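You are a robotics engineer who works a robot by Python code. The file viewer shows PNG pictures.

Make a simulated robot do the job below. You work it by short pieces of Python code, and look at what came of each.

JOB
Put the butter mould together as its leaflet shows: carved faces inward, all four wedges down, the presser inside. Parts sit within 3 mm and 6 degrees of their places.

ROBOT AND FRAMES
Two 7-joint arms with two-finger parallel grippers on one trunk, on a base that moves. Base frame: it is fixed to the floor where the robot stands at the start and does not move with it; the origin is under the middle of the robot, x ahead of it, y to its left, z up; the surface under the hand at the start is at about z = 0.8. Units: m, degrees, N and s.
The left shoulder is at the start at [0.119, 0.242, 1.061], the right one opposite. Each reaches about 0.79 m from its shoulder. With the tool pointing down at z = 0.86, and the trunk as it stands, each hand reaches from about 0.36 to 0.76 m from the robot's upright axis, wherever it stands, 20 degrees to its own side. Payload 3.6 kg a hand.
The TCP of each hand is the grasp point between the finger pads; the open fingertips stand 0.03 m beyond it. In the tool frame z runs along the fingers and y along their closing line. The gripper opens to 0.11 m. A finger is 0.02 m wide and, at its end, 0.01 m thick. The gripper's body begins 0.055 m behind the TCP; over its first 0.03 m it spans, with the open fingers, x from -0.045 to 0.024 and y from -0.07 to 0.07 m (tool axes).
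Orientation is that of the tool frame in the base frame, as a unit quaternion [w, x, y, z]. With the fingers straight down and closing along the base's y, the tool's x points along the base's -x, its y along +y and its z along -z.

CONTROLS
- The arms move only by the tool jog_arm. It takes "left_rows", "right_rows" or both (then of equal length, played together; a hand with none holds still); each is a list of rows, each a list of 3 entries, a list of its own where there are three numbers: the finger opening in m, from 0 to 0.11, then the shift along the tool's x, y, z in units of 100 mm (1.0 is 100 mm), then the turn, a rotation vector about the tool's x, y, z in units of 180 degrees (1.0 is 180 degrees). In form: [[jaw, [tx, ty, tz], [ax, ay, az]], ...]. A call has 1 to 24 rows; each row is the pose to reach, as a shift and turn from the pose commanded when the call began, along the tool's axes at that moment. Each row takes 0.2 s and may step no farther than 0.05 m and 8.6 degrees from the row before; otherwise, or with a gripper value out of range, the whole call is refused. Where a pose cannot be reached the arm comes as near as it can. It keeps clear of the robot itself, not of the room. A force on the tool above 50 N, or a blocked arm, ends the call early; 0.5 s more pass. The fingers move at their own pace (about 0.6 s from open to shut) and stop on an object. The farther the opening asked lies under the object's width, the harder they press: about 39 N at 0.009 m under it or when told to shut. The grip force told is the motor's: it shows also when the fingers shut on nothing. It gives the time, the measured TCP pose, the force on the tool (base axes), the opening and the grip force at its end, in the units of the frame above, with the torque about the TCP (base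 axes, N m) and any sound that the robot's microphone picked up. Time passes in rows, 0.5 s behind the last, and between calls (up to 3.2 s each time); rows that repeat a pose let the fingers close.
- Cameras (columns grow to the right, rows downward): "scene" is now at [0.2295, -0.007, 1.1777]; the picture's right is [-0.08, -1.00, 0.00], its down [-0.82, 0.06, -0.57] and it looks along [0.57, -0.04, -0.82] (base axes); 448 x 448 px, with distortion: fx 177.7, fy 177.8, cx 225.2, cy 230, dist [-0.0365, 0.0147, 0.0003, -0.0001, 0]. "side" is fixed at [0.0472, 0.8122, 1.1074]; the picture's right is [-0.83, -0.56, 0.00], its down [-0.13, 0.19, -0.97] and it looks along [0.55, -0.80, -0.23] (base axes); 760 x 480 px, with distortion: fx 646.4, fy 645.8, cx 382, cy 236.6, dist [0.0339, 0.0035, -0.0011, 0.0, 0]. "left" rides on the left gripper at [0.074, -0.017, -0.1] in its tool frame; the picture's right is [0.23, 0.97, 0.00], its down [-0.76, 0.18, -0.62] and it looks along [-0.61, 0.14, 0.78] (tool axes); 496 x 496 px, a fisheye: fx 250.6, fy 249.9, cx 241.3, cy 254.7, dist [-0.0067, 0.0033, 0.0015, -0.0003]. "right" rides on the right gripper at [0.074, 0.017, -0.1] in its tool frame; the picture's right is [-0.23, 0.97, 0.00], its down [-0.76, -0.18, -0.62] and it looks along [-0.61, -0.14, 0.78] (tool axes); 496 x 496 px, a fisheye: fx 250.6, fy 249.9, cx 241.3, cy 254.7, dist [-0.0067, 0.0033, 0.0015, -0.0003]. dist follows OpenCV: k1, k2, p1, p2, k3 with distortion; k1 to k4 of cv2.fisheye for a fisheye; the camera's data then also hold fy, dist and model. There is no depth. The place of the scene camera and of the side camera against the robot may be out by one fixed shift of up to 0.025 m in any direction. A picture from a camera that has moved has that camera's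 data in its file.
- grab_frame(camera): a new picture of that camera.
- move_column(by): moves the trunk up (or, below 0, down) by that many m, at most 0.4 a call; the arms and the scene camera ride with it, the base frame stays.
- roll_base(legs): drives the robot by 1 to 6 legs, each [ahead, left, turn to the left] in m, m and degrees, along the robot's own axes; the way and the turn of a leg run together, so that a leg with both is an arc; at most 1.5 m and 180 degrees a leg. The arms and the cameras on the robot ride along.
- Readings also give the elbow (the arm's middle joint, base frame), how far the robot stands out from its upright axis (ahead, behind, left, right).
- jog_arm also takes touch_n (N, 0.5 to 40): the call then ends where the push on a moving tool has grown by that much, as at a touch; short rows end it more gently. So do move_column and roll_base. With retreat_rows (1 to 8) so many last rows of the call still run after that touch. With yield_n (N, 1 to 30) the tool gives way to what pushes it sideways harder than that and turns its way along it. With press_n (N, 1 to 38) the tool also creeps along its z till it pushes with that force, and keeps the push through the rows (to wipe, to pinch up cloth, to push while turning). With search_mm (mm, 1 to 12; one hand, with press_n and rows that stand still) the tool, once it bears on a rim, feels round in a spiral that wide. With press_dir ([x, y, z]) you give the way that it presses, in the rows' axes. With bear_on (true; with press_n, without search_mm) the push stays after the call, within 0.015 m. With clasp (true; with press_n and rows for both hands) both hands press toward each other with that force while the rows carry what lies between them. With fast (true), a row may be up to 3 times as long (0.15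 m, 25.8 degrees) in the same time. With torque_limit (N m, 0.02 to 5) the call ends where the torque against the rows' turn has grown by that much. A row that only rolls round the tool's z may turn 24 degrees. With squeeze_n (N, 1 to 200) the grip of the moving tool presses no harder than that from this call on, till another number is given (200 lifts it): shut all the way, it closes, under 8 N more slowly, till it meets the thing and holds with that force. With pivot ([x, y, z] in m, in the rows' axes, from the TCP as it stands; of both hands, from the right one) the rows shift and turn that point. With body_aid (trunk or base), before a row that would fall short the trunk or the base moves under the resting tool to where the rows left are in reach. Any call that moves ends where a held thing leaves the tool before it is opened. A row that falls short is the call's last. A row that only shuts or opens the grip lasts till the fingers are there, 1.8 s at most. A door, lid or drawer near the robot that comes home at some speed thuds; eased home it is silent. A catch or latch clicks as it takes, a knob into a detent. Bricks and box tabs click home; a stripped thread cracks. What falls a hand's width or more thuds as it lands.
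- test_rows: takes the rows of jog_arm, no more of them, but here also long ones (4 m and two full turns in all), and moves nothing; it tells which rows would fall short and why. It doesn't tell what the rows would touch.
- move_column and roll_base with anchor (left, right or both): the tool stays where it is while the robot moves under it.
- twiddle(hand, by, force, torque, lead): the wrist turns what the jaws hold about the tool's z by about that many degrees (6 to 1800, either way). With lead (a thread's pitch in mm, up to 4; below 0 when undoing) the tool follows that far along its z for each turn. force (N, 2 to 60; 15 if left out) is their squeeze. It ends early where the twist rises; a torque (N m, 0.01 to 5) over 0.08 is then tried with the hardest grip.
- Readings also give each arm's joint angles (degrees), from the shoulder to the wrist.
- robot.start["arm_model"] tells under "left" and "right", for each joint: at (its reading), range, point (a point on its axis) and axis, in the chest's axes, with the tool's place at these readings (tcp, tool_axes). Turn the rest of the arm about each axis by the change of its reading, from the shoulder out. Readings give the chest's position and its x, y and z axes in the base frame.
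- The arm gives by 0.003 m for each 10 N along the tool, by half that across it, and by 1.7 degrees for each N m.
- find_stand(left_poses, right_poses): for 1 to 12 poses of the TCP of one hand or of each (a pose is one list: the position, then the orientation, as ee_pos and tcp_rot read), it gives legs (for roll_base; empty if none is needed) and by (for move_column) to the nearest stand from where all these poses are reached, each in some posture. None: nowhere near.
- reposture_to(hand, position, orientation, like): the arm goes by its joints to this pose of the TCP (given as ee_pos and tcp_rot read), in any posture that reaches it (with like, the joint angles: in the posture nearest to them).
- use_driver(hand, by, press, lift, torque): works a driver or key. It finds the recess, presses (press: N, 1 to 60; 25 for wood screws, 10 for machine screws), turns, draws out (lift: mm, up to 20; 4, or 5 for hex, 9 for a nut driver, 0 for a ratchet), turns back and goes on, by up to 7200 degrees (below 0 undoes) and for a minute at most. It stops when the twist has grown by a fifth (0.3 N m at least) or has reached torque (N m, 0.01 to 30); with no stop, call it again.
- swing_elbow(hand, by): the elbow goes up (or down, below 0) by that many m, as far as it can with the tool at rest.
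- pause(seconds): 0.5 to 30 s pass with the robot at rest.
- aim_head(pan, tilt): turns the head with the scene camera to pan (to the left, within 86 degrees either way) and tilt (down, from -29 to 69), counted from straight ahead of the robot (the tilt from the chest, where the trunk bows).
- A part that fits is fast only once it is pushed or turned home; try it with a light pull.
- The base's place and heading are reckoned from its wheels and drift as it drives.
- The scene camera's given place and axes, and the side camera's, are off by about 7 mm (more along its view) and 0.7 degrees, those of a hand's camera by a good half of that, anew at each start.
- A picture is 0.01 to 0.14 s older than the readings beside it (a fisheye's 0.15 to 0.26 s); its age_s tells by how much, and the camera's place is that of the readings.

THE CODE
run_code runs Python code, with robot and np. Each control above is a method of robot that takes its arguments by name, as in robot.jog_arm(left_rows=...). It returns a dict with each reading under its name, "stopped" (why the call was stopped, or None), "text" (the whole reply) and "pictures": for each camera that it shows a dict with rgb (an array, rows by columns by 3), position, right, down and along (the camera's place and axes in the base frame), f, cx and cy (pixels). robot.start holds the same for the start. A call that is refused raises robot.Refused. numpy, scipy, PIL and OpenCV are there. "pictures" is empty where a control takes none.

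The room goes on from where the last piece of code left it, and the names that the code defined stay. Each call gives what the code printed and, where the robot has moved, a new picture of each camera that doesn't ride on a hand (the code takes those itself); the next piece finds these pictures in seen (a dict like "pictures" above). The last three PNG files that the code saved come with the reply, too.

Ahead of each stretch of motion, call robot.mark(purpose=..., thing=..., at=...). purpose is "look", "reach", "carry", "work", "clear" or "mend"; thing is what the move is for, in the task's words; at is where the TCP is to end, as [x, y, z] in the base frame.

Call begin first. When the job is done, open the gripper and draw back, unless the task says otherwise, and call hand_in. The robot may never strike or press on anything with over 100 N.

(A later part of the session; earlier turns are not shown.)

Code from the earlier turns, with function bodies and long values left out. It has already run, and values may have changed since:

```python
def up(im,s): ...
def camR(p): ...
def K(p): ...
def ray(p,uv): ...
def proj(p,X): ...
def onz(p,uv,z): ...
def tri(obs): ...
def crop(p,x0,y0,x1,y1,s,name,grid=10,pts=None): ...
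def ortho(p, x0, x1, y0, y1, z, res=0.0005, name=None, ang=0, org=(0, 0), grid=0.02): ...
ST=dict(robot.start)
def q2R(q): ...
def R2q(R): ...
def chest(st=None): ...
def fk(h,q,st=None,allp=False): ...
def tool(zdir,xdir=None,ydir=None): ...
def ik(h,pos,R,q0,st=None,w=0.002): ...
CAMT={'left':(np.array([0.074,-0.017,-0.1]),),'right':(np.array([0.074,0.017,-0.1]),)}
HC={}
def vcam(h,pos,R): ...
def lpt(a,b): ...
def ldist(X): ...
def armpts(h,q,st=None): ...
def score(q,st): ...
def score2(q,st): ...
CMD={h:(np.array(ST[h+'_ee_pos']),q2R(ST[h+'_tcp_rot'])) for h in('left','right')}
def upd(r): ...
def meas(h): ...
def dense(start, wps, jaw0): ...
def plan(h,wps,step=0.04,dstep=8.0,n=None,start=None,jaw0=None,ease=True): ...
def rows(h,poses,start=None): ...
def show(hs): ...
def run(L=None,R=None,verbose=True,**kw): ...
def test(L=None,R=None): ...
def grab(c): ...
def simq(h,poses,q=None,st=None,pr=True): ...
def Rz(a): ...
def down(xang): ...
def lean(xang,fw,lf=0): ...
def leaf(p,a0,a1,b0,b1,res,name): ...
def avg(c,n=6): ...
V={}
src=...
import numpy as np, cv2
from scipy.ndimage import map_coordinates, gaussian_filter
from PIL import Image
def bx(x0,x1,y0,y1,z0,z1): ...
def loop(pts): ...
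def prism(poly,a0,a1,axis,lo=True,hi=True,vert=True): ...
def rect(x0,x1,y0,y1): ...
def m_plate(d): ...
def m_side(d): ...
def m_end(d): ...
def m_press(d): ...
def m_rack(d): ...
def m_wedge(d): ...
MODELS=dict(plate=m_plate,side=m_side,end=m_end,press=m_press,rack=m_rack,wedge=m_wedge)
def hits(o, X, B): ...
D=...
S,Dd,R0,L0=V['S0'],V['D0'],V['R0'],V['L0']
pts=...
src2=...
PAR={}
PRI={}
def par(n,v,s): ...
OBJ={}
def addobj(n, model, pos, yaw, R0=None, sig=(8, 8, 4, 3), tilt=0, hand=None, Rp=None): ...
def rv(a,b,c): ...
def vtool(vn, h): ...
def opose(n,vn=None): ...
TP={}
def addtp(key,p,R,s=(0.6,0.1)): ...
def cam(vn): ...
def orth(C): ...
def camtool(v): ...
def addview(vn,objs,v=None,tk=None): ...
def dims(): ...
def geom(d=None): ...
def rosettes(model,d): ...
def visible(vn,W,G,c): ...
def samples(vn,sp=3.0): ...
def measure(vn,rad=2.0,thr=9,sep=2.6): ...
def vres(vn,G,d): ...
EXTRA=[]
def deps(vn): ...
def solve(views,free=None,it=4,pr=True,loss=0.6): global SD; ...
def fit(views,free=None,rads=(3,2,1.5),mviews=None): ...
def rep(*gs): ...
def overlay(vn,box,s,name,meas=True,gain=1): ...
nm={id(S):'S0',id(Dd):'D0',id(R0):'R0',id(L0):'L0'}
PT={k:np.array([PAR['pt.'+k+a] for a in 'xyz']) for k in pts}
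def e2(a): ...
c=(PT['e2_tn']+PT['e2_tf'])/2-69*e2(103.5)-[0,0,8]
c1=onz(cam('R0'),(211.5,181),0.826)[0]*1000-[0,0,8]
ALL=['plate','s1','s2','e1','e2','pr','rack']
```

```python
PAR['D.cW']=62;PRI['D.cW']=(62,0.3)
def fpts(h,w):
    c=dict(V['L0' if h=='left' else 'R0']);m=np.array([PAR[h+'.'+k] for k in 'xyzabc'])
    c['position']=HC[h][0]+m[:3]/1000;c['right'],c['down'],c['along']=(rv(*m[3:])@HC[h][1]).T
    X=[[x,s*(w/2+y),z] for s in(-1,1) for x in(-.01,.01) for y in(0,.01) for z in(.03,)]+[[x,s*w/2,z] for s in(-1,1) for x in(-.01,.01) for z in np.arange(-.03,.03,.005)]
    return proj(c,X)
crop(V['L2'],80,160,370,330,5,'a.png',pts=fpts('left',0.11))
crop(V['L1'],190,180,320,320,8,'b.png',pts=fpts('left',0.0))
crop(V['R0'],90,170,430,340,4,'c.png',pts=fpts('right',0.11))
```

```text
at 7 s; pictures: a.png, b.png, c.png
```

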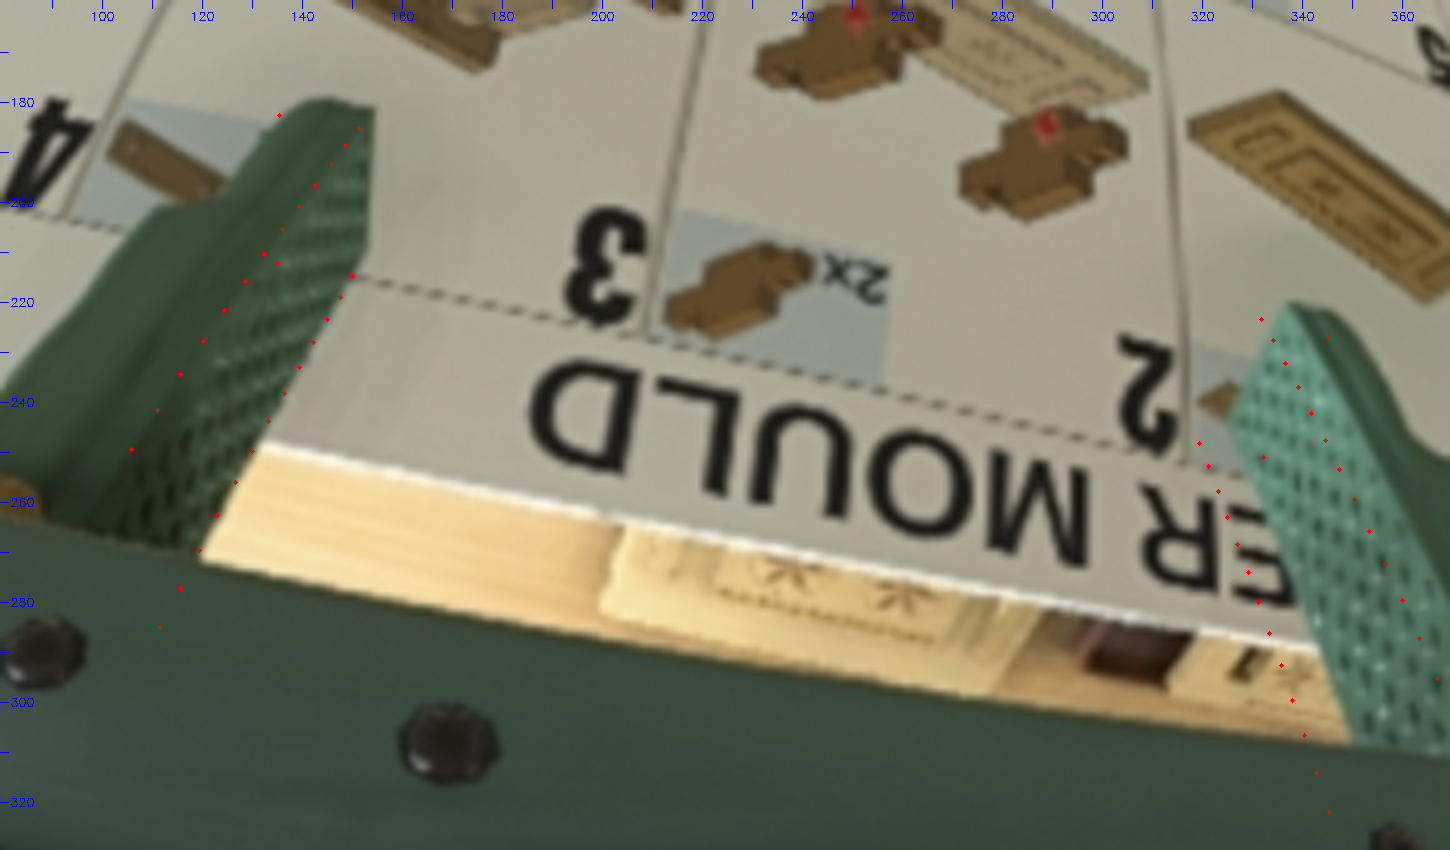

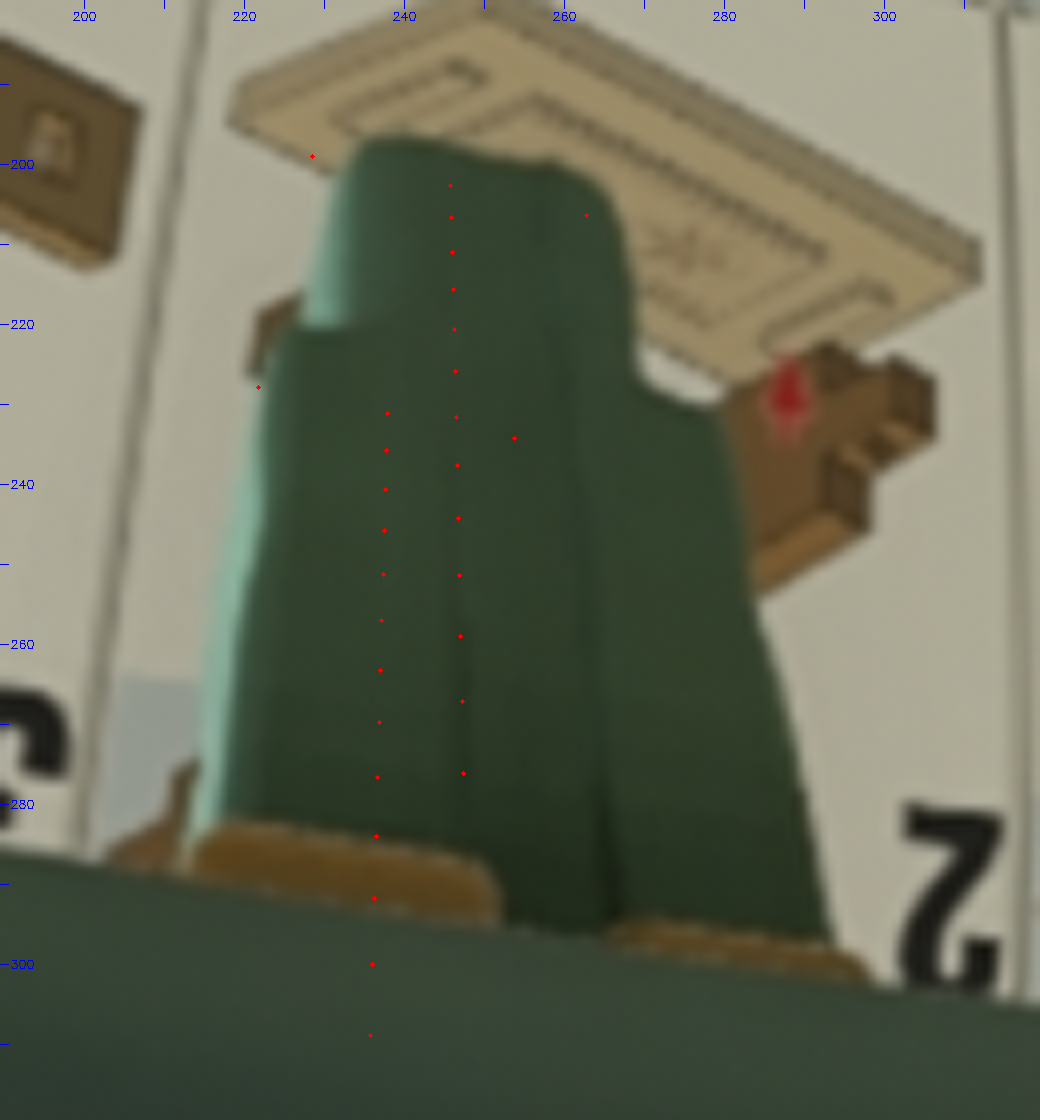

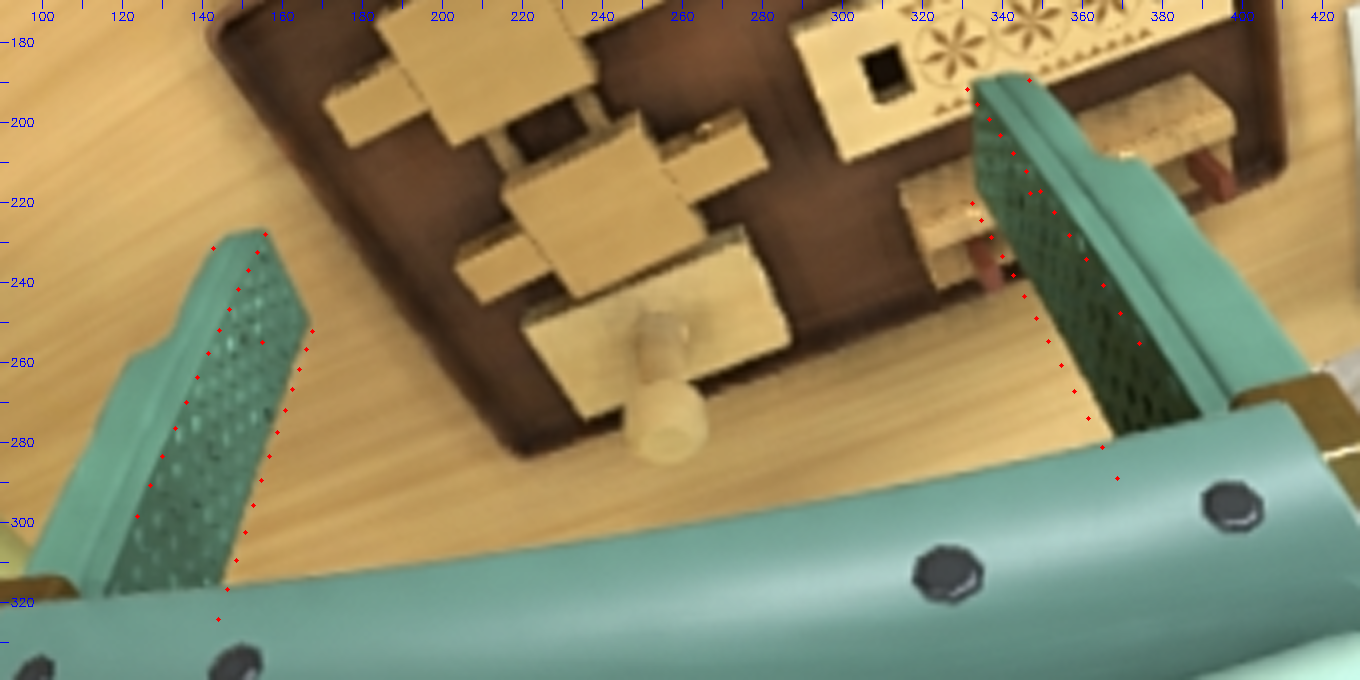

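```python
par('pt.fz',30,0.7);par('pt.fx',10,0.4);par('pt.fy',55,0.5)
def fing(h,sx,sy,z=None,w=None):
    def f(vn):
        p,R=vtool(vn,h);zz=PAR['pt.fz'] if z is None else PAR[z]
        return p+R@np.array([sx*PAR['pt.fx'],sy*(PAR['pt.fy'] if w is None else w),zz])/1000
    return f
for i in range(4): par('pt.z%d'%i,-25,20)
V['L0']['MP']=[(fing('left',1,-1),(154.2,181.0),.5),(fing('left',-1,-1),(152.8,209.8),.7),(fing('left',-1,-1,'pt.z0'),(119.3,270.8),.5),(fing('left',1,1),(337.3,219.8),.5),(fing('left',-1,1),(324.8,244.3),.7),(fing('left',-1,1,'pt.z1'),(349.8,308),.5),(fing('left',1,1,w=0),(249.8,199),.8)]
V['R0']['MP']=[(fing('right',1,-1),(155.8,226.7),.5),(fing('right',-1,-1),(166.5,249.8),.7),(fing('right',-1,-1,'pt.z2'),(144.5,315),.5),(fing('right',1,1),(332.6,189.2),.5),(fing('right',-1,1),(333.3,217.5),.7),(fing('right',-1,1,'pt.z3'),(367.5,278),.5)]
for k in list(PAR):
    if k.startswith('pt.') and k[3] not in 'fz': PRI[k]=(PAR[k],0)
addview('L1',['e1','e2','pr']);addview('L2',['e2','pr'])
# mask the leaflet in these two
for vn,poly in(('L1',[(0,0),(365,0),(370,120),(394,220),(403,315),(496,315),(496,496),(0,496)]),('L2',[(0,0),(350,0),(358,120),(380,210),(399,300),(496,300),(496,496),(0,496)])):
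    m=V[vn]['mask'].astype(np.uint8);cv2.fillPoly(m,[np.array(poly)],1);V[vn]['mask']=m>0
VS=['L0','R0','S0','D0']
solve(VS);fit(VS,rads=(1.5,1.5))
rep('D',*ALL,'left','right','scene','side','bias');print([ (k,round(PAR['pt.'+k],2)) for k in('fx','fy','fz')])
for vn in('L0','R0'): print([(proj(cam(vn),f(vn))[0]-uv).round(1).tolist() for f,uv,s in V[vn]['MP']])
measure('L1',3);measure('L2',3)
overlay('L1',(390,210,480,320),8,'a.png',gain=1.3);overlay('L2',(375,210,465,320),8,'b.png',gain=1.3)
crop(V['D0'],470,225,570,315,12,'c.png')
```

```text
{'L0': (483, 8, 0.13), 'R0': (511, 6, 0.13), 'S0': (336, 8, 0.13), 'D0': (535, 8, 0.24)}
{'L0': (484, 8, 0.13), 'R0': (510, 6, 0.13), 'S0': (338, 8, 0.13), 'D0': (532, 8, 0.22)}
D pL=188.54(0.6) pW=118.01(0.4) pH=11.42(0.2) cL=107.59(0.5) cW=61.80(0.3) cH=6.82(0.2) r0=71.74(0.5) r1=81.11(0.3) rW=55.43(1.2) rH=5.84(0.3) sL=183.86(0.6) sH=59.64(0.3) sT=11.12(0.2) mC=62.90(0.2) mW=17.14(0.5) mH=23.37(0.6) eW=63.58(0.8) eH=59.82(0.5) eT=15.02(0.5) tL=136.49(1.1) tH=22.38(0.5) qL=107.90(0.9) qW=61.59(0.6) qH=14.26(0.6) kL=148.30(1.2) kW=37.91(0.5) kH=31.69(0.7) kw=11.79(0.4) kh=6.49(0.7) wW=18.00(3.0) wT=8.00(3.0) wH=35.00(3.0) pR=25.40(0.1) sR=33.97(0.1)
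plate x=380.95(1.0) y=135.08(0.7) z=814.35(1.2) a=12.48(0.2)
s1 x=445.00(0.9) y=-125.97(0.6) z=818.92(1.2) a=12.52(0.2)
s2 x=539.20(0.9) y=-77.52(0.6) z=819.03(1.2) a=12.49(0.1)
e1 x=508.09(1.0) y=-287.12(1.0) z=820.28(1.3) a=12.46(0.3)
e2 x=590.34(1.1) y=-260.64(1.0) z=820.55(1.3) a=16.29(0.3)
pr x=662.11(1.3) y=-252.96(1.1) z=819.85(1.3) a=12.68(0.5)
rack x=617.55(1.0) y=-59.09(0.9) z=837.19(1.3) a=12.64(0.2)
left x=-5.18(0.6) y=-1.55(0.4) z=2.68(1.0) a=0.15(0.1) b=-0.16(0.2) c=0.22(0.1)
right x=0.92(0.6) y=-1.41(0.5) z=-0.17(1.0) a=-0.36(0.1) b=0.23(0.2) c=0.20(0.1)
scene x=7.56(1.4) y=0.44(1.6) z=2.45(1.4) a=0.44(0.2) b=-0.64(0.2) c=0.14(0.2)
side x=4.85(2.2) y=3.73(2.4) z=7.36(1.9) a=0.35(0.1) b=-0.06(0.1) c=0.17(0.1)
bias left=0.07(0.1) right=0.02(0.1) scene=0.04(0.1) side=0.07(0.1)
[('fx', np.float64(9.66)), ('fy', np.float64(55.26)), ('fz', np.float64(30.02))]
[[0.2, 0.1], [-0.0, 0.5], [-0.2, -0.1], [-0.3, 0.1], [0.0, -0.1], [-0.0, 0.0], [0.7, -0.2]]
[[-0.5, -0.2], [0.4, 0.2], [0.2, 0.1], [-0.2, 0.2], [0.4, -0.4], [0.0, -0.0]]
at 7 s; pictures: a.png, b.png, c.png
```

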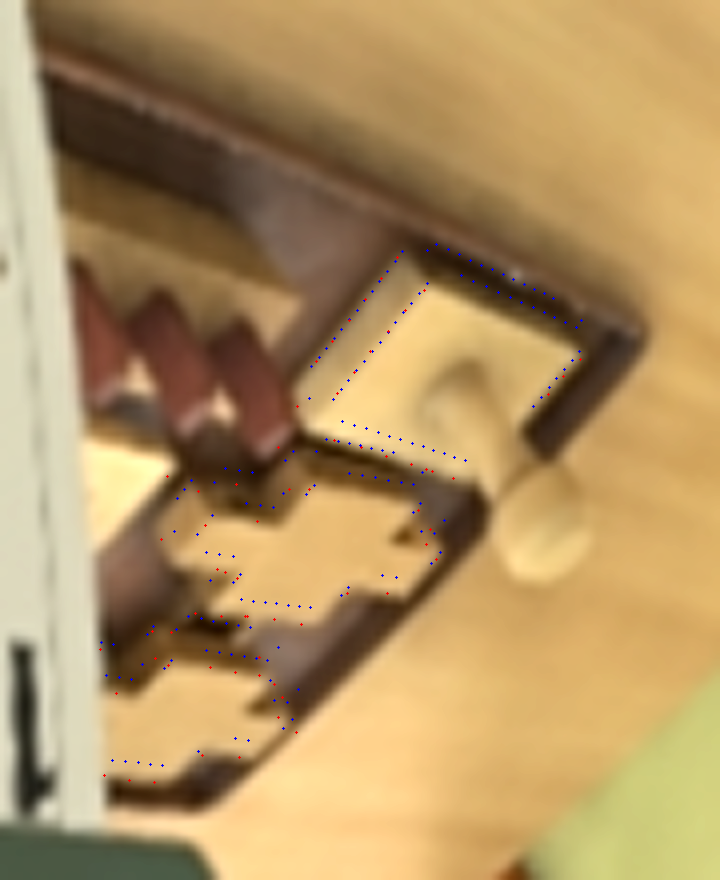

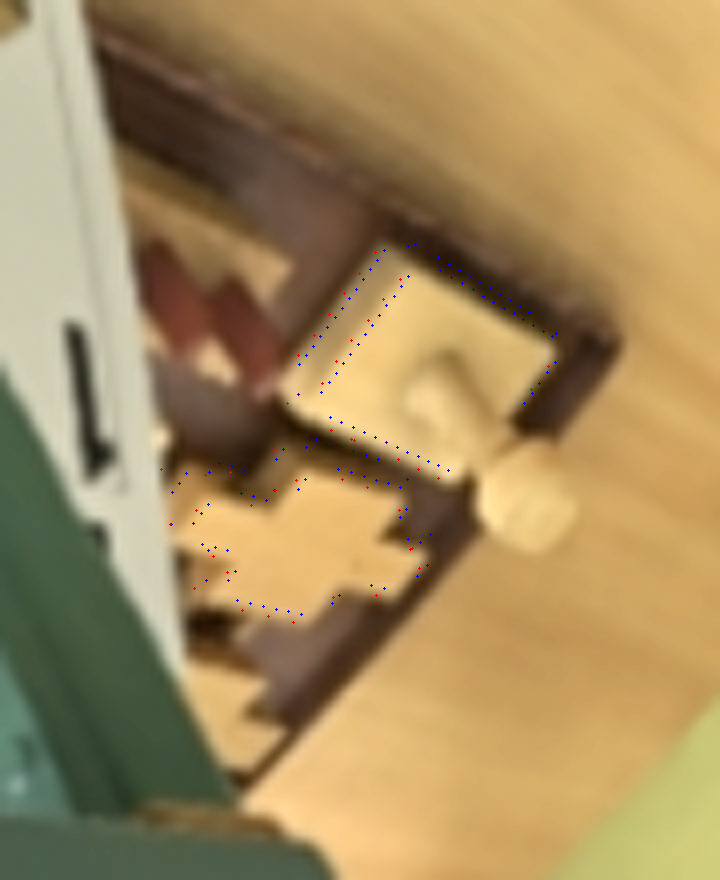

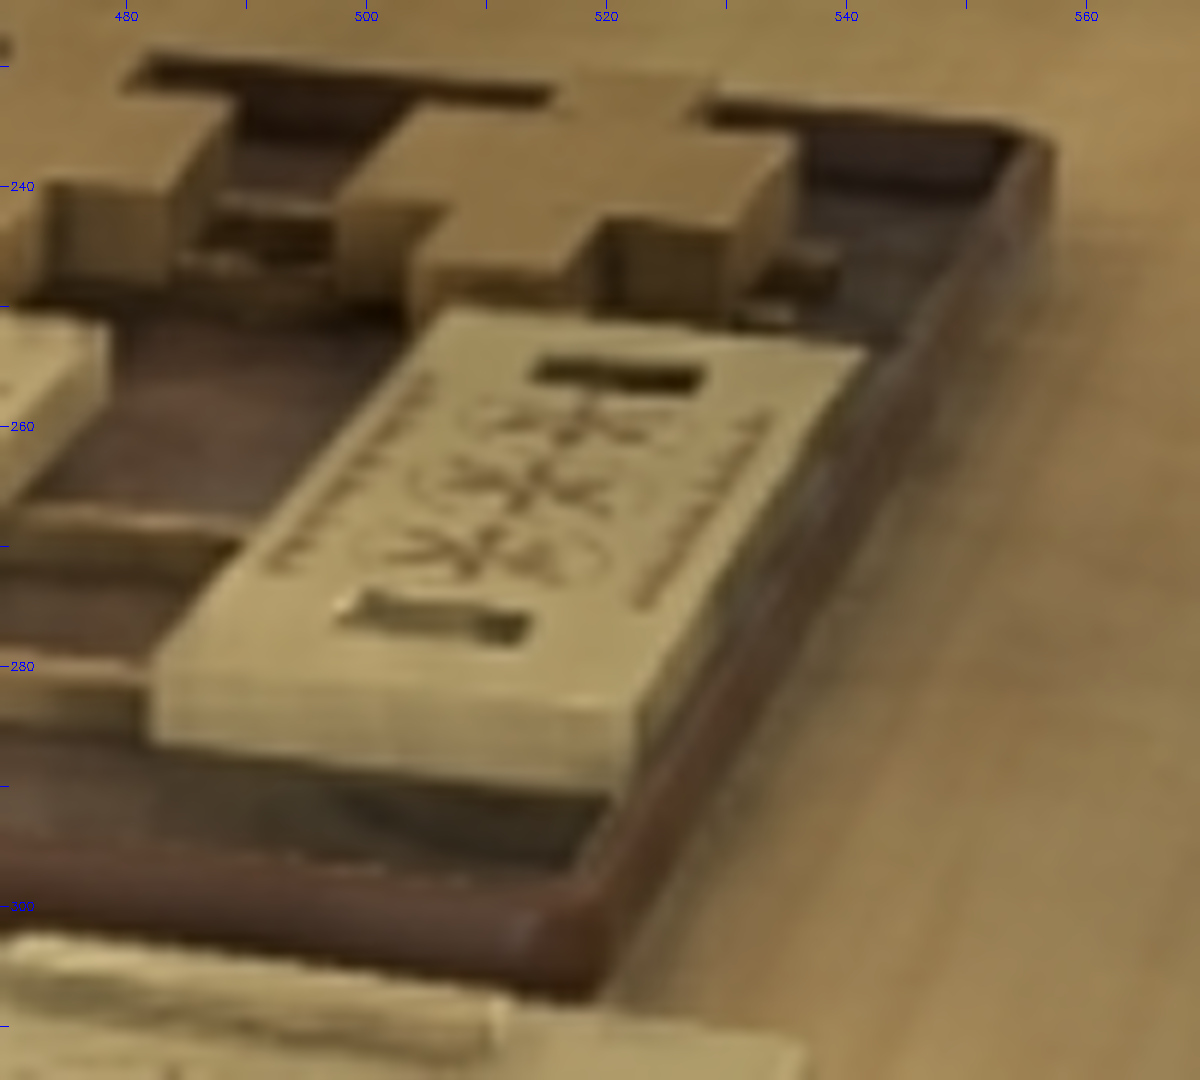

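```python
def m_tray(d):
    L,W,H=d['yL']/2,d['yW']/2,d['yH'];t=d['yT'];c=9
    B=[bx(-W,-W+t,-L,L,-H,0),bx(W-t,W,-L,L,-H,0),bx(-W,W,-L,-L+t,-H,0),bx(-W,W,L-t,L,-H,0),bx(-W,W,-L,L,-H,-H+4)]
    E=[]
    for z,k in((0,0),(-H,0),(0,t)):
        for s in(-1,1):
            E+=[((s*(W-k),-L+c,z),(s*(W-k),L-c,z)),((-W+c,s*(L-k),z),(W-c,s*(L-k),z))]
    return B,E
MODELS['tray']=m_tray
for k,v in dict(yL=405,yW=275,yH=13,yT=4).items(): par('D.'+k,v,5 if k in('yL','yW') else 2)
cs=[tri([(cam('S0'),a),(cam('D0'),b),(cam('R0'),c)]) for a,b,c in(((217,274.5),(518,299),(385,73.5)),((369.5,228),(556,236),(143,177)),((313,169),(430,226),(219,282.5)),((193,193.5),(347,278),(410,211)))]
for c in cs: print(c)
C=np.array([c[0] for c in cs])*1000
PAR['D.yL']=np.linalg.norm(C[0]-C[1])+4;PAR['D.yW']=np.linalg.norm(C[0]-C[3])+4
addobj('tray','tray',C.mean(0),12.5)
for vn in VS: V[vn]['objs']=ALL+['tray']
for k in list(PRI):
    if k[0]=='T' and '.' in k: PRI[k]=(0,0.8 if k[-1] in 'xyz' else 0.15)
VS=['L0','R0','S0','D0','L1','L2']
for vn in('L1','L2'): measure(vn,3.5)
solve(['L1','L2'],free=['TL1','TL2'])
fit(VS,rads=(3,2,1.5,1.5))
rep('D',*ALL,'tray','left','right','scene','side','TL0','TL1','TL2','TR0')
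overlay('D0',(340,190,570,320),5,'a.png');overlay('L1',(390,210,480,320),8,'b.png',gain=1.3)
t,R=opose('tray');print('s1 in tray',R.T@(opose('s1')[0]-t),'rim inner',-PAR['D.yW']/2+PAR['D.yT'])
```

```text
(array([0.3822, 0.0039, 0.817 ]), [0.8, 0.1, 0.7])
(array([ 0.4725, -0.3921,  0.8161]), [1.6, 1.2, 0.5])
(array([ 0.7244, -0.3374,  0.815 ]), [2.1, 0.3, 1.9])
(array([0.6359, 0.0622, 0.8172]), [0.6, 2.1, 2.5])
{'L1': (67, 0, 0.37), 'L2': (44, 0, 0.21)}
{'L0': (488, 8, 0.14), 'R0': (522, 6, 0.12), 'S0': (338, 8, 0.13), 'D0': (548, 8, 0.23), 'L1': (63, 0, 0.12), 'L2': (43, 0, 0.1)}
D pL=188.43(0.6) pW=117.91(0.4) pH=11.40(0.2) cL=107.50(0.5) cW=61.79(0.3) cH=6.80(0.2) r0=71.71(0.5) r1=81.06(0.3) rW=55.37(1.2) rH=5.86(0.3) sL=183.63(0.6) sH=59.59(0.3) sT=11.09(0.3) mC=62.82(0.2) mW=17.16(0.5) mH=23.34(0.6) eW=63.60(0.8) eH=59.69(0.5) eT=15.02(0.5) tL=136.20(1.0) tH=22.32(0.4) qL=107.99(0.9) qW=61.44(0.6) qH=14.23(0.5) kL=148.14(1.2) kW=37.72(0.5) kH=31.94(0.8) kw=11.70(0.4) kh=6.42(0.8) wW=18.00(3.0) wT=8.00(3.0) wH=35.00(3.0) pR=25.39(0.1) sR=33.93(0.1) yL=405.41(4.8) yW=274.15(4.8) yH=13.38(1.8) yT=4.00(2.0)
plate x=379.72(0.8) y=135.03(0.8) z=815.22(1.1) a=12.52(0.2)
s1 x=443.94(0.8) y=-125.80(0.7) z=819.72(1.0) a=12.57(0.2)
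s2 x=538.01(0.8) y=-77.25(0.7) z=819.73(1.1) a=12.52(0.2)
e1 x=506.94(1.0) y=-286.44(1.1) z=821.24(1.2) a=12.47(0.3)
e2 x=589.12(1.0) y=-260.00(1.1) z=821.21(1.1) a=16.29(0.3)
pr x=660.58(1.1) y=-252.10(1.1) z=820.63(1.2) a=12.63(0.4)
rack x=616.29(0.9) y=-58.75(0.9) z=837.84(1.2) a=12.65(0.2)
tray x=557.53(2.5) y=-162.85(2.5) z=814.16(2.0) a=12.49(0.3)
left x=-5.27(0.6) y=-1.98(0.3) z=2.09(1.0) a=0.08(0.1) b=0.01(0.1) c=0.07(0.1)
right x=1.16(0.6) y=-1.50(0.5) z=-0.57(1.0) a=-0.38(0.1) b=0.27(0.2) c=0.14(0.1)
scene x=7.28(1.5) y=0.16(1.7) z=3.31(1.4) a=0.46(0.2) b=-0.53(0.2) c=0.20(0.2)
side x=3.55(2.3) y=3.19(2.5) z=8.52(1.8) a=0.36(0.1) b=-0.01(0.1) c=0.21(0.1)
TL0 x=-0.39(0.7) y=0.28(0.7) z=-0.07(0.7) a=-0.06(0.1) b=-0.01(0.1) c=-0.11(0.1)
TL1 x=0.41(0.8) y=0.01(0.8) z=-0.20(0.8) a=0.09(0.1) b=-0.06(0.1) c=0.17(0.1)
TL2 x=0.07(0.8) y=-0.13(0.8) z=0.18(0.8) a=-0.07(0.1) b=-0.01(0.1) c=0.03(0.1)
TR0 x=-0.30(0.7) y=-0.19(0.7) z=-0.25(0.7) a=0.08(0.1) b=0.02(0.1) c=-0.02(0.1)
s1 in tray [-0.1029  0.0608  0.0056] rim inner -133.07624509248228
at 7 s; pictures: a.png, b.png
```

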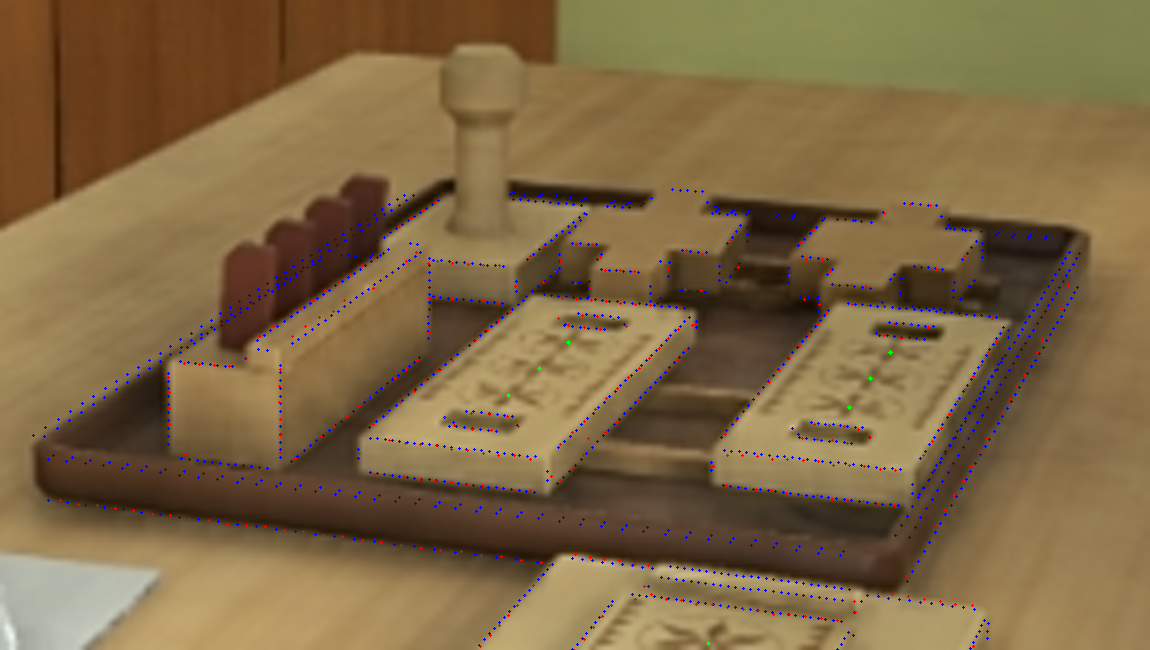

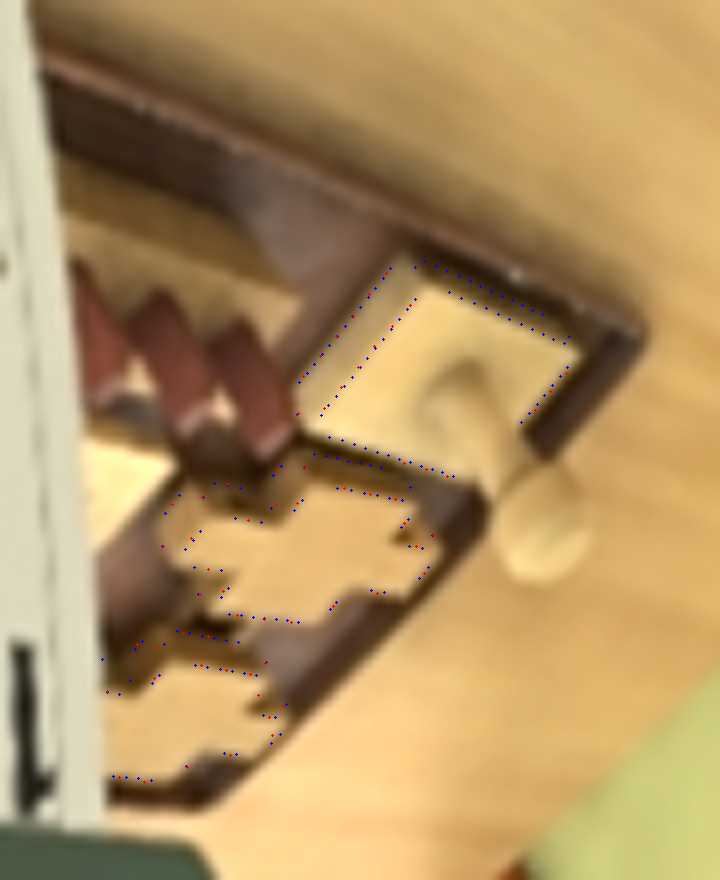

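```python
Z=np.array([0,0,1.])
def frame(n):
    t,R=opose(n);return t,R[:,0],R[:,1]
pc,U,Vv=frame('plate')
def M(u,v,z): return pc+(U*u+Vv*v+Z*z)/1000
def endgrip(th):
    # tool pose in the end's own frame (lying): tips' middle near the upper corner
    s,c=np.sin(np.radians(th)),np.cos(np.radians(th))
    R=tool([s,0,-c],xdir=[-c,0,-s])
    tip=np.array([-13.5-10*c,0,-8-2.5+10*s])/1000
    return tip-0.03*R[:,2],R
def comp(a,b): return a[0]+a[1]@b[0],a[1]@b[1]
def inv(a): return -a[1].T@a[0],a[1].T
def endplace(s,dz=0):
    # lying x -> down, lying z -> +v
    R=np.array([-Z,np.cross(Vv,-Z),Vv]).T
    return M(0,s*63,30+dz),R
def W(p,dz=0,j=0.08,dt=0): return (p[0]+Z*dz-p[1][:,2]*dt,p[1],j)
def tseq(h,seq):
    r=robot.test_rows(**{h+'_rows':rows(h,seq)});print(r['text'])
def dseq(h,seq,**k):
    pl=plan(h,seq,step=0.05,dstep=15,ease=False,**k);return pl
for th in(45,35):
    g=endgrip(th)
    a=comp(opose('e1'),g);b=comp(endplace(1),g);c=comp(opose('e2'),g);d=comp(endplace(-1),g)
    print(th,a[0],b[0],b[1][:,2])
    seq=[W(a,0.06),W(a),W(a,0.1),W(b,0.08),W(b),W(b,0.05,dt=.05),W(c,0.08),W(c),W(c,0.1),W(d,0.08),W(d)]
    tseq('right',seq)
    q=ST['right_joint angles'];st=CMD['right']
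    for w in seq:
        Q=simq('right',dseq('right',[w],start=st),q=q,pr=False);q=Q[-1];st=w[:2];print(q.round(),round(np.linalg.norm(fk('right',q)[0]-w[0])*1000,1))
```

```text
45 [ 0.4661 -0.2955  0.839 ] [0.3622 0.2139 0.887 ] [ 0.1533 -0.6903 -0.7071]
right hand would fall short: row 1, 2, 3, 4, 5, 6, 7, 10, 11 (row 1: joint 4 at its end (1 is at the shoulder); short by 0.025 m and 6.0 degrees; no clear posture reaches the last pose from here; it does with the base 0.071 m ahead and 0.071 to the left; it does with the tool turned by [15.0, 3.0, 0.0] degrees about the base axes; with body_aid the robot looks for a place from which the rows are in reach)
[ 116.   87. -108.  143. -148.   64. -141.] 11.0
[  15.   77.  -16.  142. -163.   69. -148.] 1.6
[  31.   68.   -2.  143. -150.   97. -171.] 11.6
[ 142.  -22.  -99.  108.  -94.   97. -171.] 158.1
[ 133.  -22. -106.  108. -101.   94. -171.] 150.5
[ 141.  -22.  -97.  105.  -94.   97. -171.] 170.2
[ 144.   67. -136.  130. -139.   51. -132.] 0.0
[ 128.   66. -134.  127. -159.   47. -118.] 0.0
[ 146.   68. -133.  130. -135.   54. -136.] 0.0
[ 150.  -22. -108.  118.  -92.   91. -171.] 134.7
[ 141.  -22. -115.  117.  -98.   89. -171.] 113.7
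35 [ 0.469  -0.2948  0.8411] [0.3618 0.2159 0.8841] [ 0.1776 -0.7997 -0.5736]
right hand would fall short: row 4, 5, 6, 7, 10, 11 (row 4: joint 7 at its end (1 is at the shoulder); short by 0.255 m and 60.0 degrees; no clear posture reaches the last pose from here; it does with the base 0.0 m ahead and 0.1 to the left; it does with the tool turned by [29.0, 7.0, 0.0] degrees about the base axes; with body_aid the robot looks for a place from which the rows are in reach)
[ 117.   83. -103.  141. -139.   76. -149.] 0.0
[ 109.   81. -109.  139. -150.   67. -140.] 0.0
[ 122.   82.  -99.  141. -132.   82. -153.] 0.0
[ 139.  -22.  -99.  108.  -95.  105. -171.] 182.7
[ 130.  -22. -106.  108. -102.  102. -171.] 175.3
[ 138.  -22.  -97.  106.  -95.  104. -171.] 197.0
[ 147.   62. -136.  124. -122.   55. -143.] 0.0
[ 133.   60. -136.  123. -138.   49. -131.] 0.0
[ 148.   62. -133.  124. -119.   59. -147.] 0.0
[ 146.  -22. -108.  119.  -94.  100. -171.] 153.6
[ 137.  -22. -115.  117. -100.   98. -171.] 134.7
at 7 s; pictures: scene, side
```

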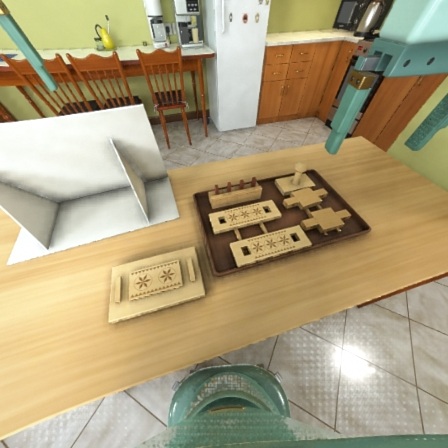

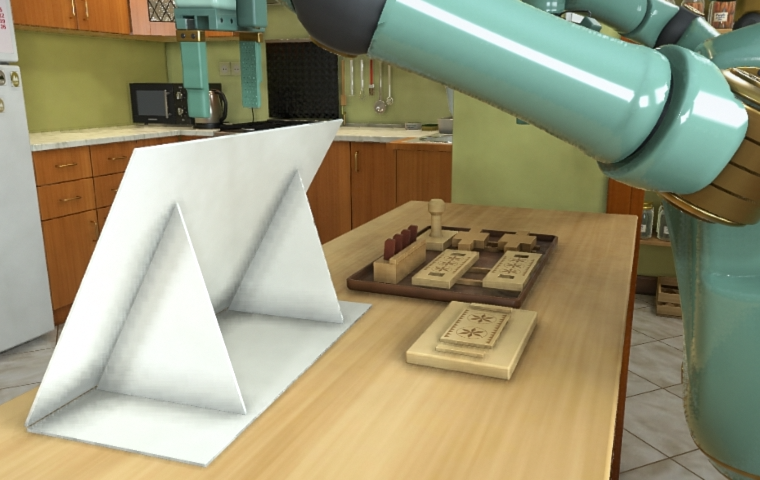

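```python
def endplace(s,dz=0):
    R=np.array([-Z,np.cross(-Vv,-Z),-Vv]).T
    return M(0,s*63,30+dz),R
def stbow(b,dz=0,dx=0):
    st=dict(ST);a=np.radians(b);L=0.36
    st['chest position']=np.array([L*np.sin(a)+dx,0,1.066+L*(np.cos(a)-np.cos(np.radians(16.05)))+dz])
    st['chest axes']=[[np.cos(a),0,-np.sin(a)],[0,1,0],[np.sin(a),0,np.cos(a)]];return st
def chain(h,seq,st,q,start,names=None):
    for i,w in enumerate(seq):
        pl=dseq(h,[w],start=start);Q=simq(h,pl,q=q,st=st,pr=False);q=Q[-1];start=w[:2]
        e=max(np.linalg.norm(fk(h,qq,st)[0]-p[0]) for qq,p in zip(Q,pl))
        print('  ',names[i] if names else i,q.round(),round(e*1000,1),'elbow',fk(h,q,st,True)[2][3].round(2))
    return q
g=endgrip(40)
a=comp(opose('e1'),g);b=comp(endplace(1),g);c=comp(opose('e2'),g);d=comp(endplace(-1),g)
seq=[W(a,0.06),W(a),W(a,0.1),W(b,0.08),W(b),W(b,0.05,dt=.05),W(c,0.08),W(c),W(c,0.1),W(d,0.08),W(d)]
tseq('right',seq)
s1g=(opose('s1')[0]+Z*0.029-Vv*0.03,down(102.5));s2g=(opose('s2')[0]+Z*0.029-Vv*0.03,down(102.5))
hoA=(np.array([0.43,-0.06,0.97]),tool(Vv,xdir=-U))
hoB=(np.array([0.43,-0.06,0.97]),tool(Vv,xdir=U))
hoC=(np.array([0.45,-0.03,0.97]),tool(U,xdir=Vv))
hoD=(np.array([0.45,-0.03,0.97]),tool(U+Vv,xdir=Vv-U))
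for bow in(16,8):
    st=stbow(bow);print('bow',bow)
    q=chain('right',seq,st,ST['right_joint angles'],CMD['right'])
    q=chain('right',[W(d,.08,dt=.03),W(s1g,.08),W(s1g)],st,q,d)
    for nm_,ho in(('A',hoA),('C',hoC),('D',hoD)): chain('right',[W(s1g,.06),W(ho)],st,q,s1g,names=['lift',nm_])
```

```text
every row is in reach
bow 16
   0 [ 116.   85. -104.  143. -144.   71. -145.] 1.9 elbow [ 0.17 -0.55  1.06]
   1 [ 108.   83. -111.  141. -157.   63. -135.] 0.0 elbow [ 0.18 -0.55  1.05]
   2 [ 121.   85.  -99.  143. -136.   77. -150.] 1.3 elbow [ 0.17 -0.55  1.07]
   3 [  89.    3.  -69.  109. -120.   75.  -24.] 1.1 elbow [ 0.42 -0.23  0.98]
   4 [  80.    5.  -76.  108. -125.   68.  -26.] 0.0 elbow [ 0.4  -0.24  0.93]
   5 [  88.   10.  -68.  113. -117.   76.  -26.] 0.0 elbow [ 0.42 -0.27  0.98]
   6 [ 113.   71.  -97.  127. -136.   69. -151.] 0.0 elbow [ 0.25 -0.53  1.07]
   7 [ 102.   70. -101.  125. -148.   59. -142.] 0.0 elbow [ 0.25 -0.52  1.05]
   8 [ 115.   71.  -95.  127. -133.   72. -153.] 0.0 elbow [ 0.25 -0.53  1.08]
   9 [  90.   27.  -67.  121. -104.   72.  -33.] 0.0 elbow [ 0.4  -0.36  0.99]
   10 [  81.   29.  -74.  120. -110.   65.  -37.] 0.0 elbow [ 0.38 -0.37  0.95]
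   0 [  91.   30.  -65.  121. -100.   74.  -36.] 0.0 elbow [ 0.39 -0.38  1.  ]
   1 [ 118.   42.  -92.  121. -115.  110.  -60.] 0.0 elbow [ 0.36 -0.43  1.11]
   2 [ 108.   42.  -97.  122. -123.  102.  -55.] 0.0 elbow [ 0.37 -0.43  1.07]
   lift [ 115.   43.  -93.  121. -117.  108.  -59.] 0.0 elbow [ 0.36 -0.43  1.1 ]
   A [  52.   43.  -39.  117.  -65.   65. -171.] 0.0 elbow [ 0.28 -0.44  0.88]
   lift [ 115.   43.  -93.  121. -117.  108.  -59.] 0.0 elbow [ 0.36 -0.43  1.1 ]
   C [ 169.  -22. -128.  142. -163.  104.   47.] 32.1 elbow [ 0.26 -0.1   1.3 ]
   lift [ 115.   43.  -93.  121. -117.  108.  -59.] 0.0 elbow [ 0.36 -0.43  1.1 ]
   D [  43.   42.  -44.  142. -163.   36.  -73.] 17.4 elbow [ 0.25 -0.43  0.85]
bow 8
   0 [ 106.   78. -105.  133. -144.   66. -144.] 0.0 elbow [ 0.16 -0.54  1.08]
   1 [  97.   76. -108.  131. -154.   59. -135.] 0.0 elbow [ 0.17 -0.54  1.06]
   2 [ 110.   78. -101.  134. -137.   72. -149.] 0.0 elbow [ 0.16 -0.54  1.09]
   3 [  81.    4.  -70.   99. -114.   73.  -34.] 0.0 elbow [ 0.37 -0.24  0.99]
   4 [  73.    5.  -75.   98. -117.   66.  -37.] 0.0 elbow [ 0.36 -0.24  0.95]
   5 [  81.   10.  -68.  104. -111.   74.  -36.] 0.0 elbow [ 0.37 -0.27  0.99]
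   6 [ 103.   64.  -98.  116. -133.   64. -153.] 0.0 elbow [ 0.23 -0.51  1.08]
   7 [  93.   63. -100.  113. -143.   55. -144.] 0.0 elbow [ 0.24 -0.51  1.05]
   8 [ 105.   64.  -96.  116. -131.   67. -156.] 0.0 elbow [ 0.23 -0.51  1.09]
   9 [ 83.  26. -69. 110. -99.  72. -44.] 0.0 elbow [ 0.35 -0.35  1.01]
   10 [  74.   27.  -74.  109. -103.   65.  -49.] 0.0 elbow [ 0.34 -0.36  0.96]
   0 [ 84.  29. -67. 111. -96.  74. -47.] 0.0 elbow [ 0.35 -0.37  1.02]
   1 [ 110.   39.  -96.  110. -115.  107.  -67.] 0.0 elbow [ 0.32 -0.42  1.12]
   2 [ 100.   39.  -99.  110. -121.   98.  -62.] 0.0 elbow [ 0.33 -0.42  1.08]
   lift [ 107.   39.  -97.  110. -117.  105.  -65.] 0.0 elbow [ 0.33 -0.42  1.11]
   A [  38.   24.  -21.  106.  -90.   89. -171.] 4.4 elbow [ 0.24 -0.36  0.84]
   lift [ 107.   39.  -97.  110. -117.  105.  -65.] 0.0 elbow [ 0.33 -0.42  1.11]
   C [ 160.  -22. -136.  135. -163.   92.   51.] 41.4 elbow [ 0.22 -0.11  1.31]
   lift [ 107.   39.  -97.  110. -117.  105.  -65.] 0.0 elbow [ 0.33 -0.42  1.11]
   D [  46.   45.  -54.  131. -163.   25.  -62.] 0.0 elbow [ 0.23 -0.44  0.9 ]
at 7 s; pictures: scene, side
```

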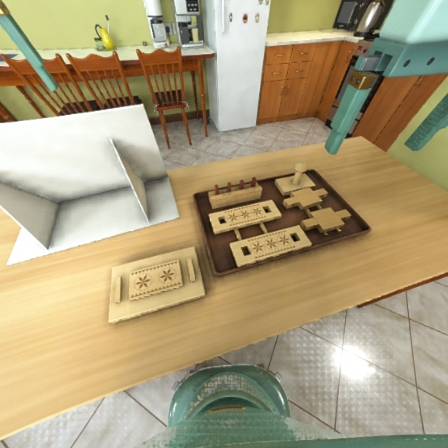

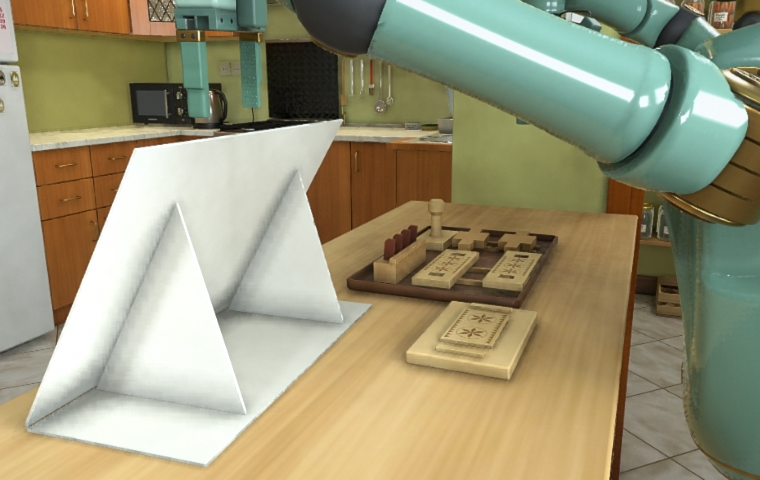

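```python
st=stbow(16)
q=chain('right',seq+[W(d,.08,dt=.03),W(s1g,.08),W(s1g)],st,ST['right_joint angles'],CMD['right']) if False else np.array([108,42,-97,122,-123,102,-55.])
hoB=(np.array([0.43,0.0,0.96]),tool(Vv,xdir=U))
chain('right',[W(s1g,.08),W(hoB)],st,q,s1g,names=['lift','B'])
tseq('right',[W(s1g,.08),W(s1g),W(s1g,.08),W(hoB),W(hoB,dt=.06),W(s2g,.08),W(s2g)])
back=[([0.56,0.30,1.138],lean(60,21,5),0.05),([0.43,0.30,1.13],lean(100,10,0),0.05),([0.38,0.30,1.02],down(102.5),0.05)]
for xa,far,near in((12.5,[-77.5],[102.5]),(192.5,[102.5],[282.5])):
  for tgt,s in ((far,1),(near,-1)):
    ho=(np.array([0.455,0.03,0.99]),down(xa))
    sq=back+[W(ho,.05),W(ho),(M(s*95,0,110),down(tgt[0]),0),(M(s*85,0,62),down(tgt[0]),0),(M(s*38,0,62),down(tgt[0]),0)]
    print('---',xa,tgt,s);tseq('left',sq);chain('left',sq,st,ST['left_joint angles'],CMD['left'])
```

```text
lift [ 118.   42.  -92.  121. -115.  110.  -60.] 0.0 elbow [ 0.36 -0.43  1.11]
   B [ 65.  40. -58. 115. -56.  49.   8.] 0.0 elbow [ 0.32 -0.42  0.9 ]
every row is in reach
--- 12.5 [-77.5] 1
left hand would fall short: row 2 (row 2: joint 1, 5 at its end (1 is at the shoulder); short by 0.007 m and 2.0 degrees; another posture of the arm reaches the last pose; with body_aid the robot looks for a place from which the rows are in reach)
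   0 [ 144.   50.  -96.   93.  142. -124.  -32.] 0.0 elbow [0.3  0.46 1.2 ]
   1 [ 169.   60. -116.  113.  163. -123.   12.] 5.5 elbow [0.21 0.5  1.22]
   2 [ 165.   69. -123.  130.  158. -117.   19.] 1.5 elbow [0.2  0.52 1.17]
   3 [ 134.   18.  -91.   99.  155. -114.  -48.] 0.0 elbow [0.39 0.31 1.2 ]
   4 [ 127.   19.  -92.  104.  146. -109.  -48.] 0.0 elbow [0.4  0.31 1.17]
   5 [  98.   39.  -71.  116.  141. -134. -132.] 0.0 elbow [0.38 0.42 1.04]
   6 [  90.   39.  -70.  119.  132. -132. -133.] 0.0 elbow [0.37 0.42 1.  ]
   7 [  91.   40.  -72.  128.  133. -130. -125.] 0.0 elbow [0.37 0.42 1.  ]
--- 12.5 [102.5] -1
left hand would fall short: row 2, 6, 7 (row 2: joint 1, 5 at its end (1 is at the shoulder); short by 0.007 m and 2.0 degrees; another posture of the arm reaches the last pose; with body_aid the robot looks for a place from which the rows are in reach)
   0 [ 144.   50.  -96.   93.  142. -124.  -32.] 0.0 elbow [0.3  0.46 1.2 ]
   1 [ 169.   60. -116.  113.  163. -123.   12.] 5.5 elbow [0.21 0.5  1.22]
   2 [ 165.   69. -123.  130.  158. -117.   19.] 1.5 elbow [0.2  0.52 1.17]
   3 [ 134.   18.  -91.   99.  155. -114.  -48.] 0.0 elbow [0.39 0.31 1.2 ]
   4 [ 127.   19.  -92.  104.  146. -109.  -48.] 0.0 elbow [0.4  0.31 1.17]
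   5 [ 145.   27. -109.  143.  137.  -77.   48.] 20.5 elbow [0.35 0.36 1.24]
   6 [ 135.   26. -114.  143.  122.  -76.   52.] 20.2 elbow [0.38 0.36 1.19]
   7 [ 134.   34. -116.  142.  120.  -78.   46.] 0.0 elbow [0.37 0.39 1.18]
--- 192.5 [102.5] 1
left hand would fall short: row 2 (row 2: joint 1, 5 at its end (1 is at the shoulder); short by 0.007 m and 2.0 degrees; another posture of the arm reaches the last pose; with body_aid the robot looks for a place from which the rows are in reach)
   0 [ 144.   50.  -96.   93.  142. -124.  -32.] 0.0 elbow [0.3  0.46 1.2 ]
   1 [ 169.   60. -116.  113.  163. -123.   12.] 5.5 elbow [0.21 0.5  1.22]
   2 [ 165.   69. -123.  130.  158. -117.   19.] 1.5 elbow [0.2  0.52 1.17]
   3 [ 155.   13. -117.   99.  163.  -88.  106.] 0.0 elbow [0.33 0.28 1.29]
   4 [ 151.   12. -119.  104.  155.  -80.  107.] 0.0 elbow [0.35 0.28 1.27]
   5 [ 128.   40. -106.  116.  134.  -98.   25.] 0.0 elbow [0.36 0.42 1.15]
   6 [ 122.   40. -108.  119.  125.  -93.   26.] 0.0 elbow [0.37 0.42 1.12]
   7 [ 124.   40. -108.  128.  124.  -91.   35.] 0.0 elbow [0.37 0.42 1.13]
--- 192.5 [282.5] -1
left hand would fall short: row 2, 6, 7 (row 2: joint 1, 5 at its end (1 is at the shoulder); short by 0.007 m and 2.0 degrees; another posture of the arm reaches the last pose; with body_aid the robot looks for a place from which the rows are in reach)
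   0 [ 144.   50.  -96.   93.  142. -124.  -32.] 0.0 elbow [0.3  0.46 1.2 ]
   1 [ 169.   60. -116.  113.  163. -123.   12.] 5.5 elbow [0.21 0.5  1.22]
   2 [ 165.   69. -123.  130.  158. -117.   19.] 1.5 elbow [0.2  0.52 1.17]
   3 [ 155.   13. -117.   99.  163.  -88.  106.] 0.0 elbow [0.33 0.28 1.29]
   4 [ 151.   12. -119.  104.  155.  -80.  107.] 0.0 elbow [0.35 0.28 1.27]
   5 [ 169.    6. -143.  142.  156.  -32.  171.] 40.7 elbow [0.28 0.26 1.33]
   6 [ 169.   -4. -146.  143.  153.  -21.  171.] 21.3 elbow [0.28 0.2  1.33]
   7 [ 169.   -1. -146.  138.  154.  -29.  171.] 21.1 elbow [0.28 0.22 1.33]
at 7 s; pictures: scene, side
```

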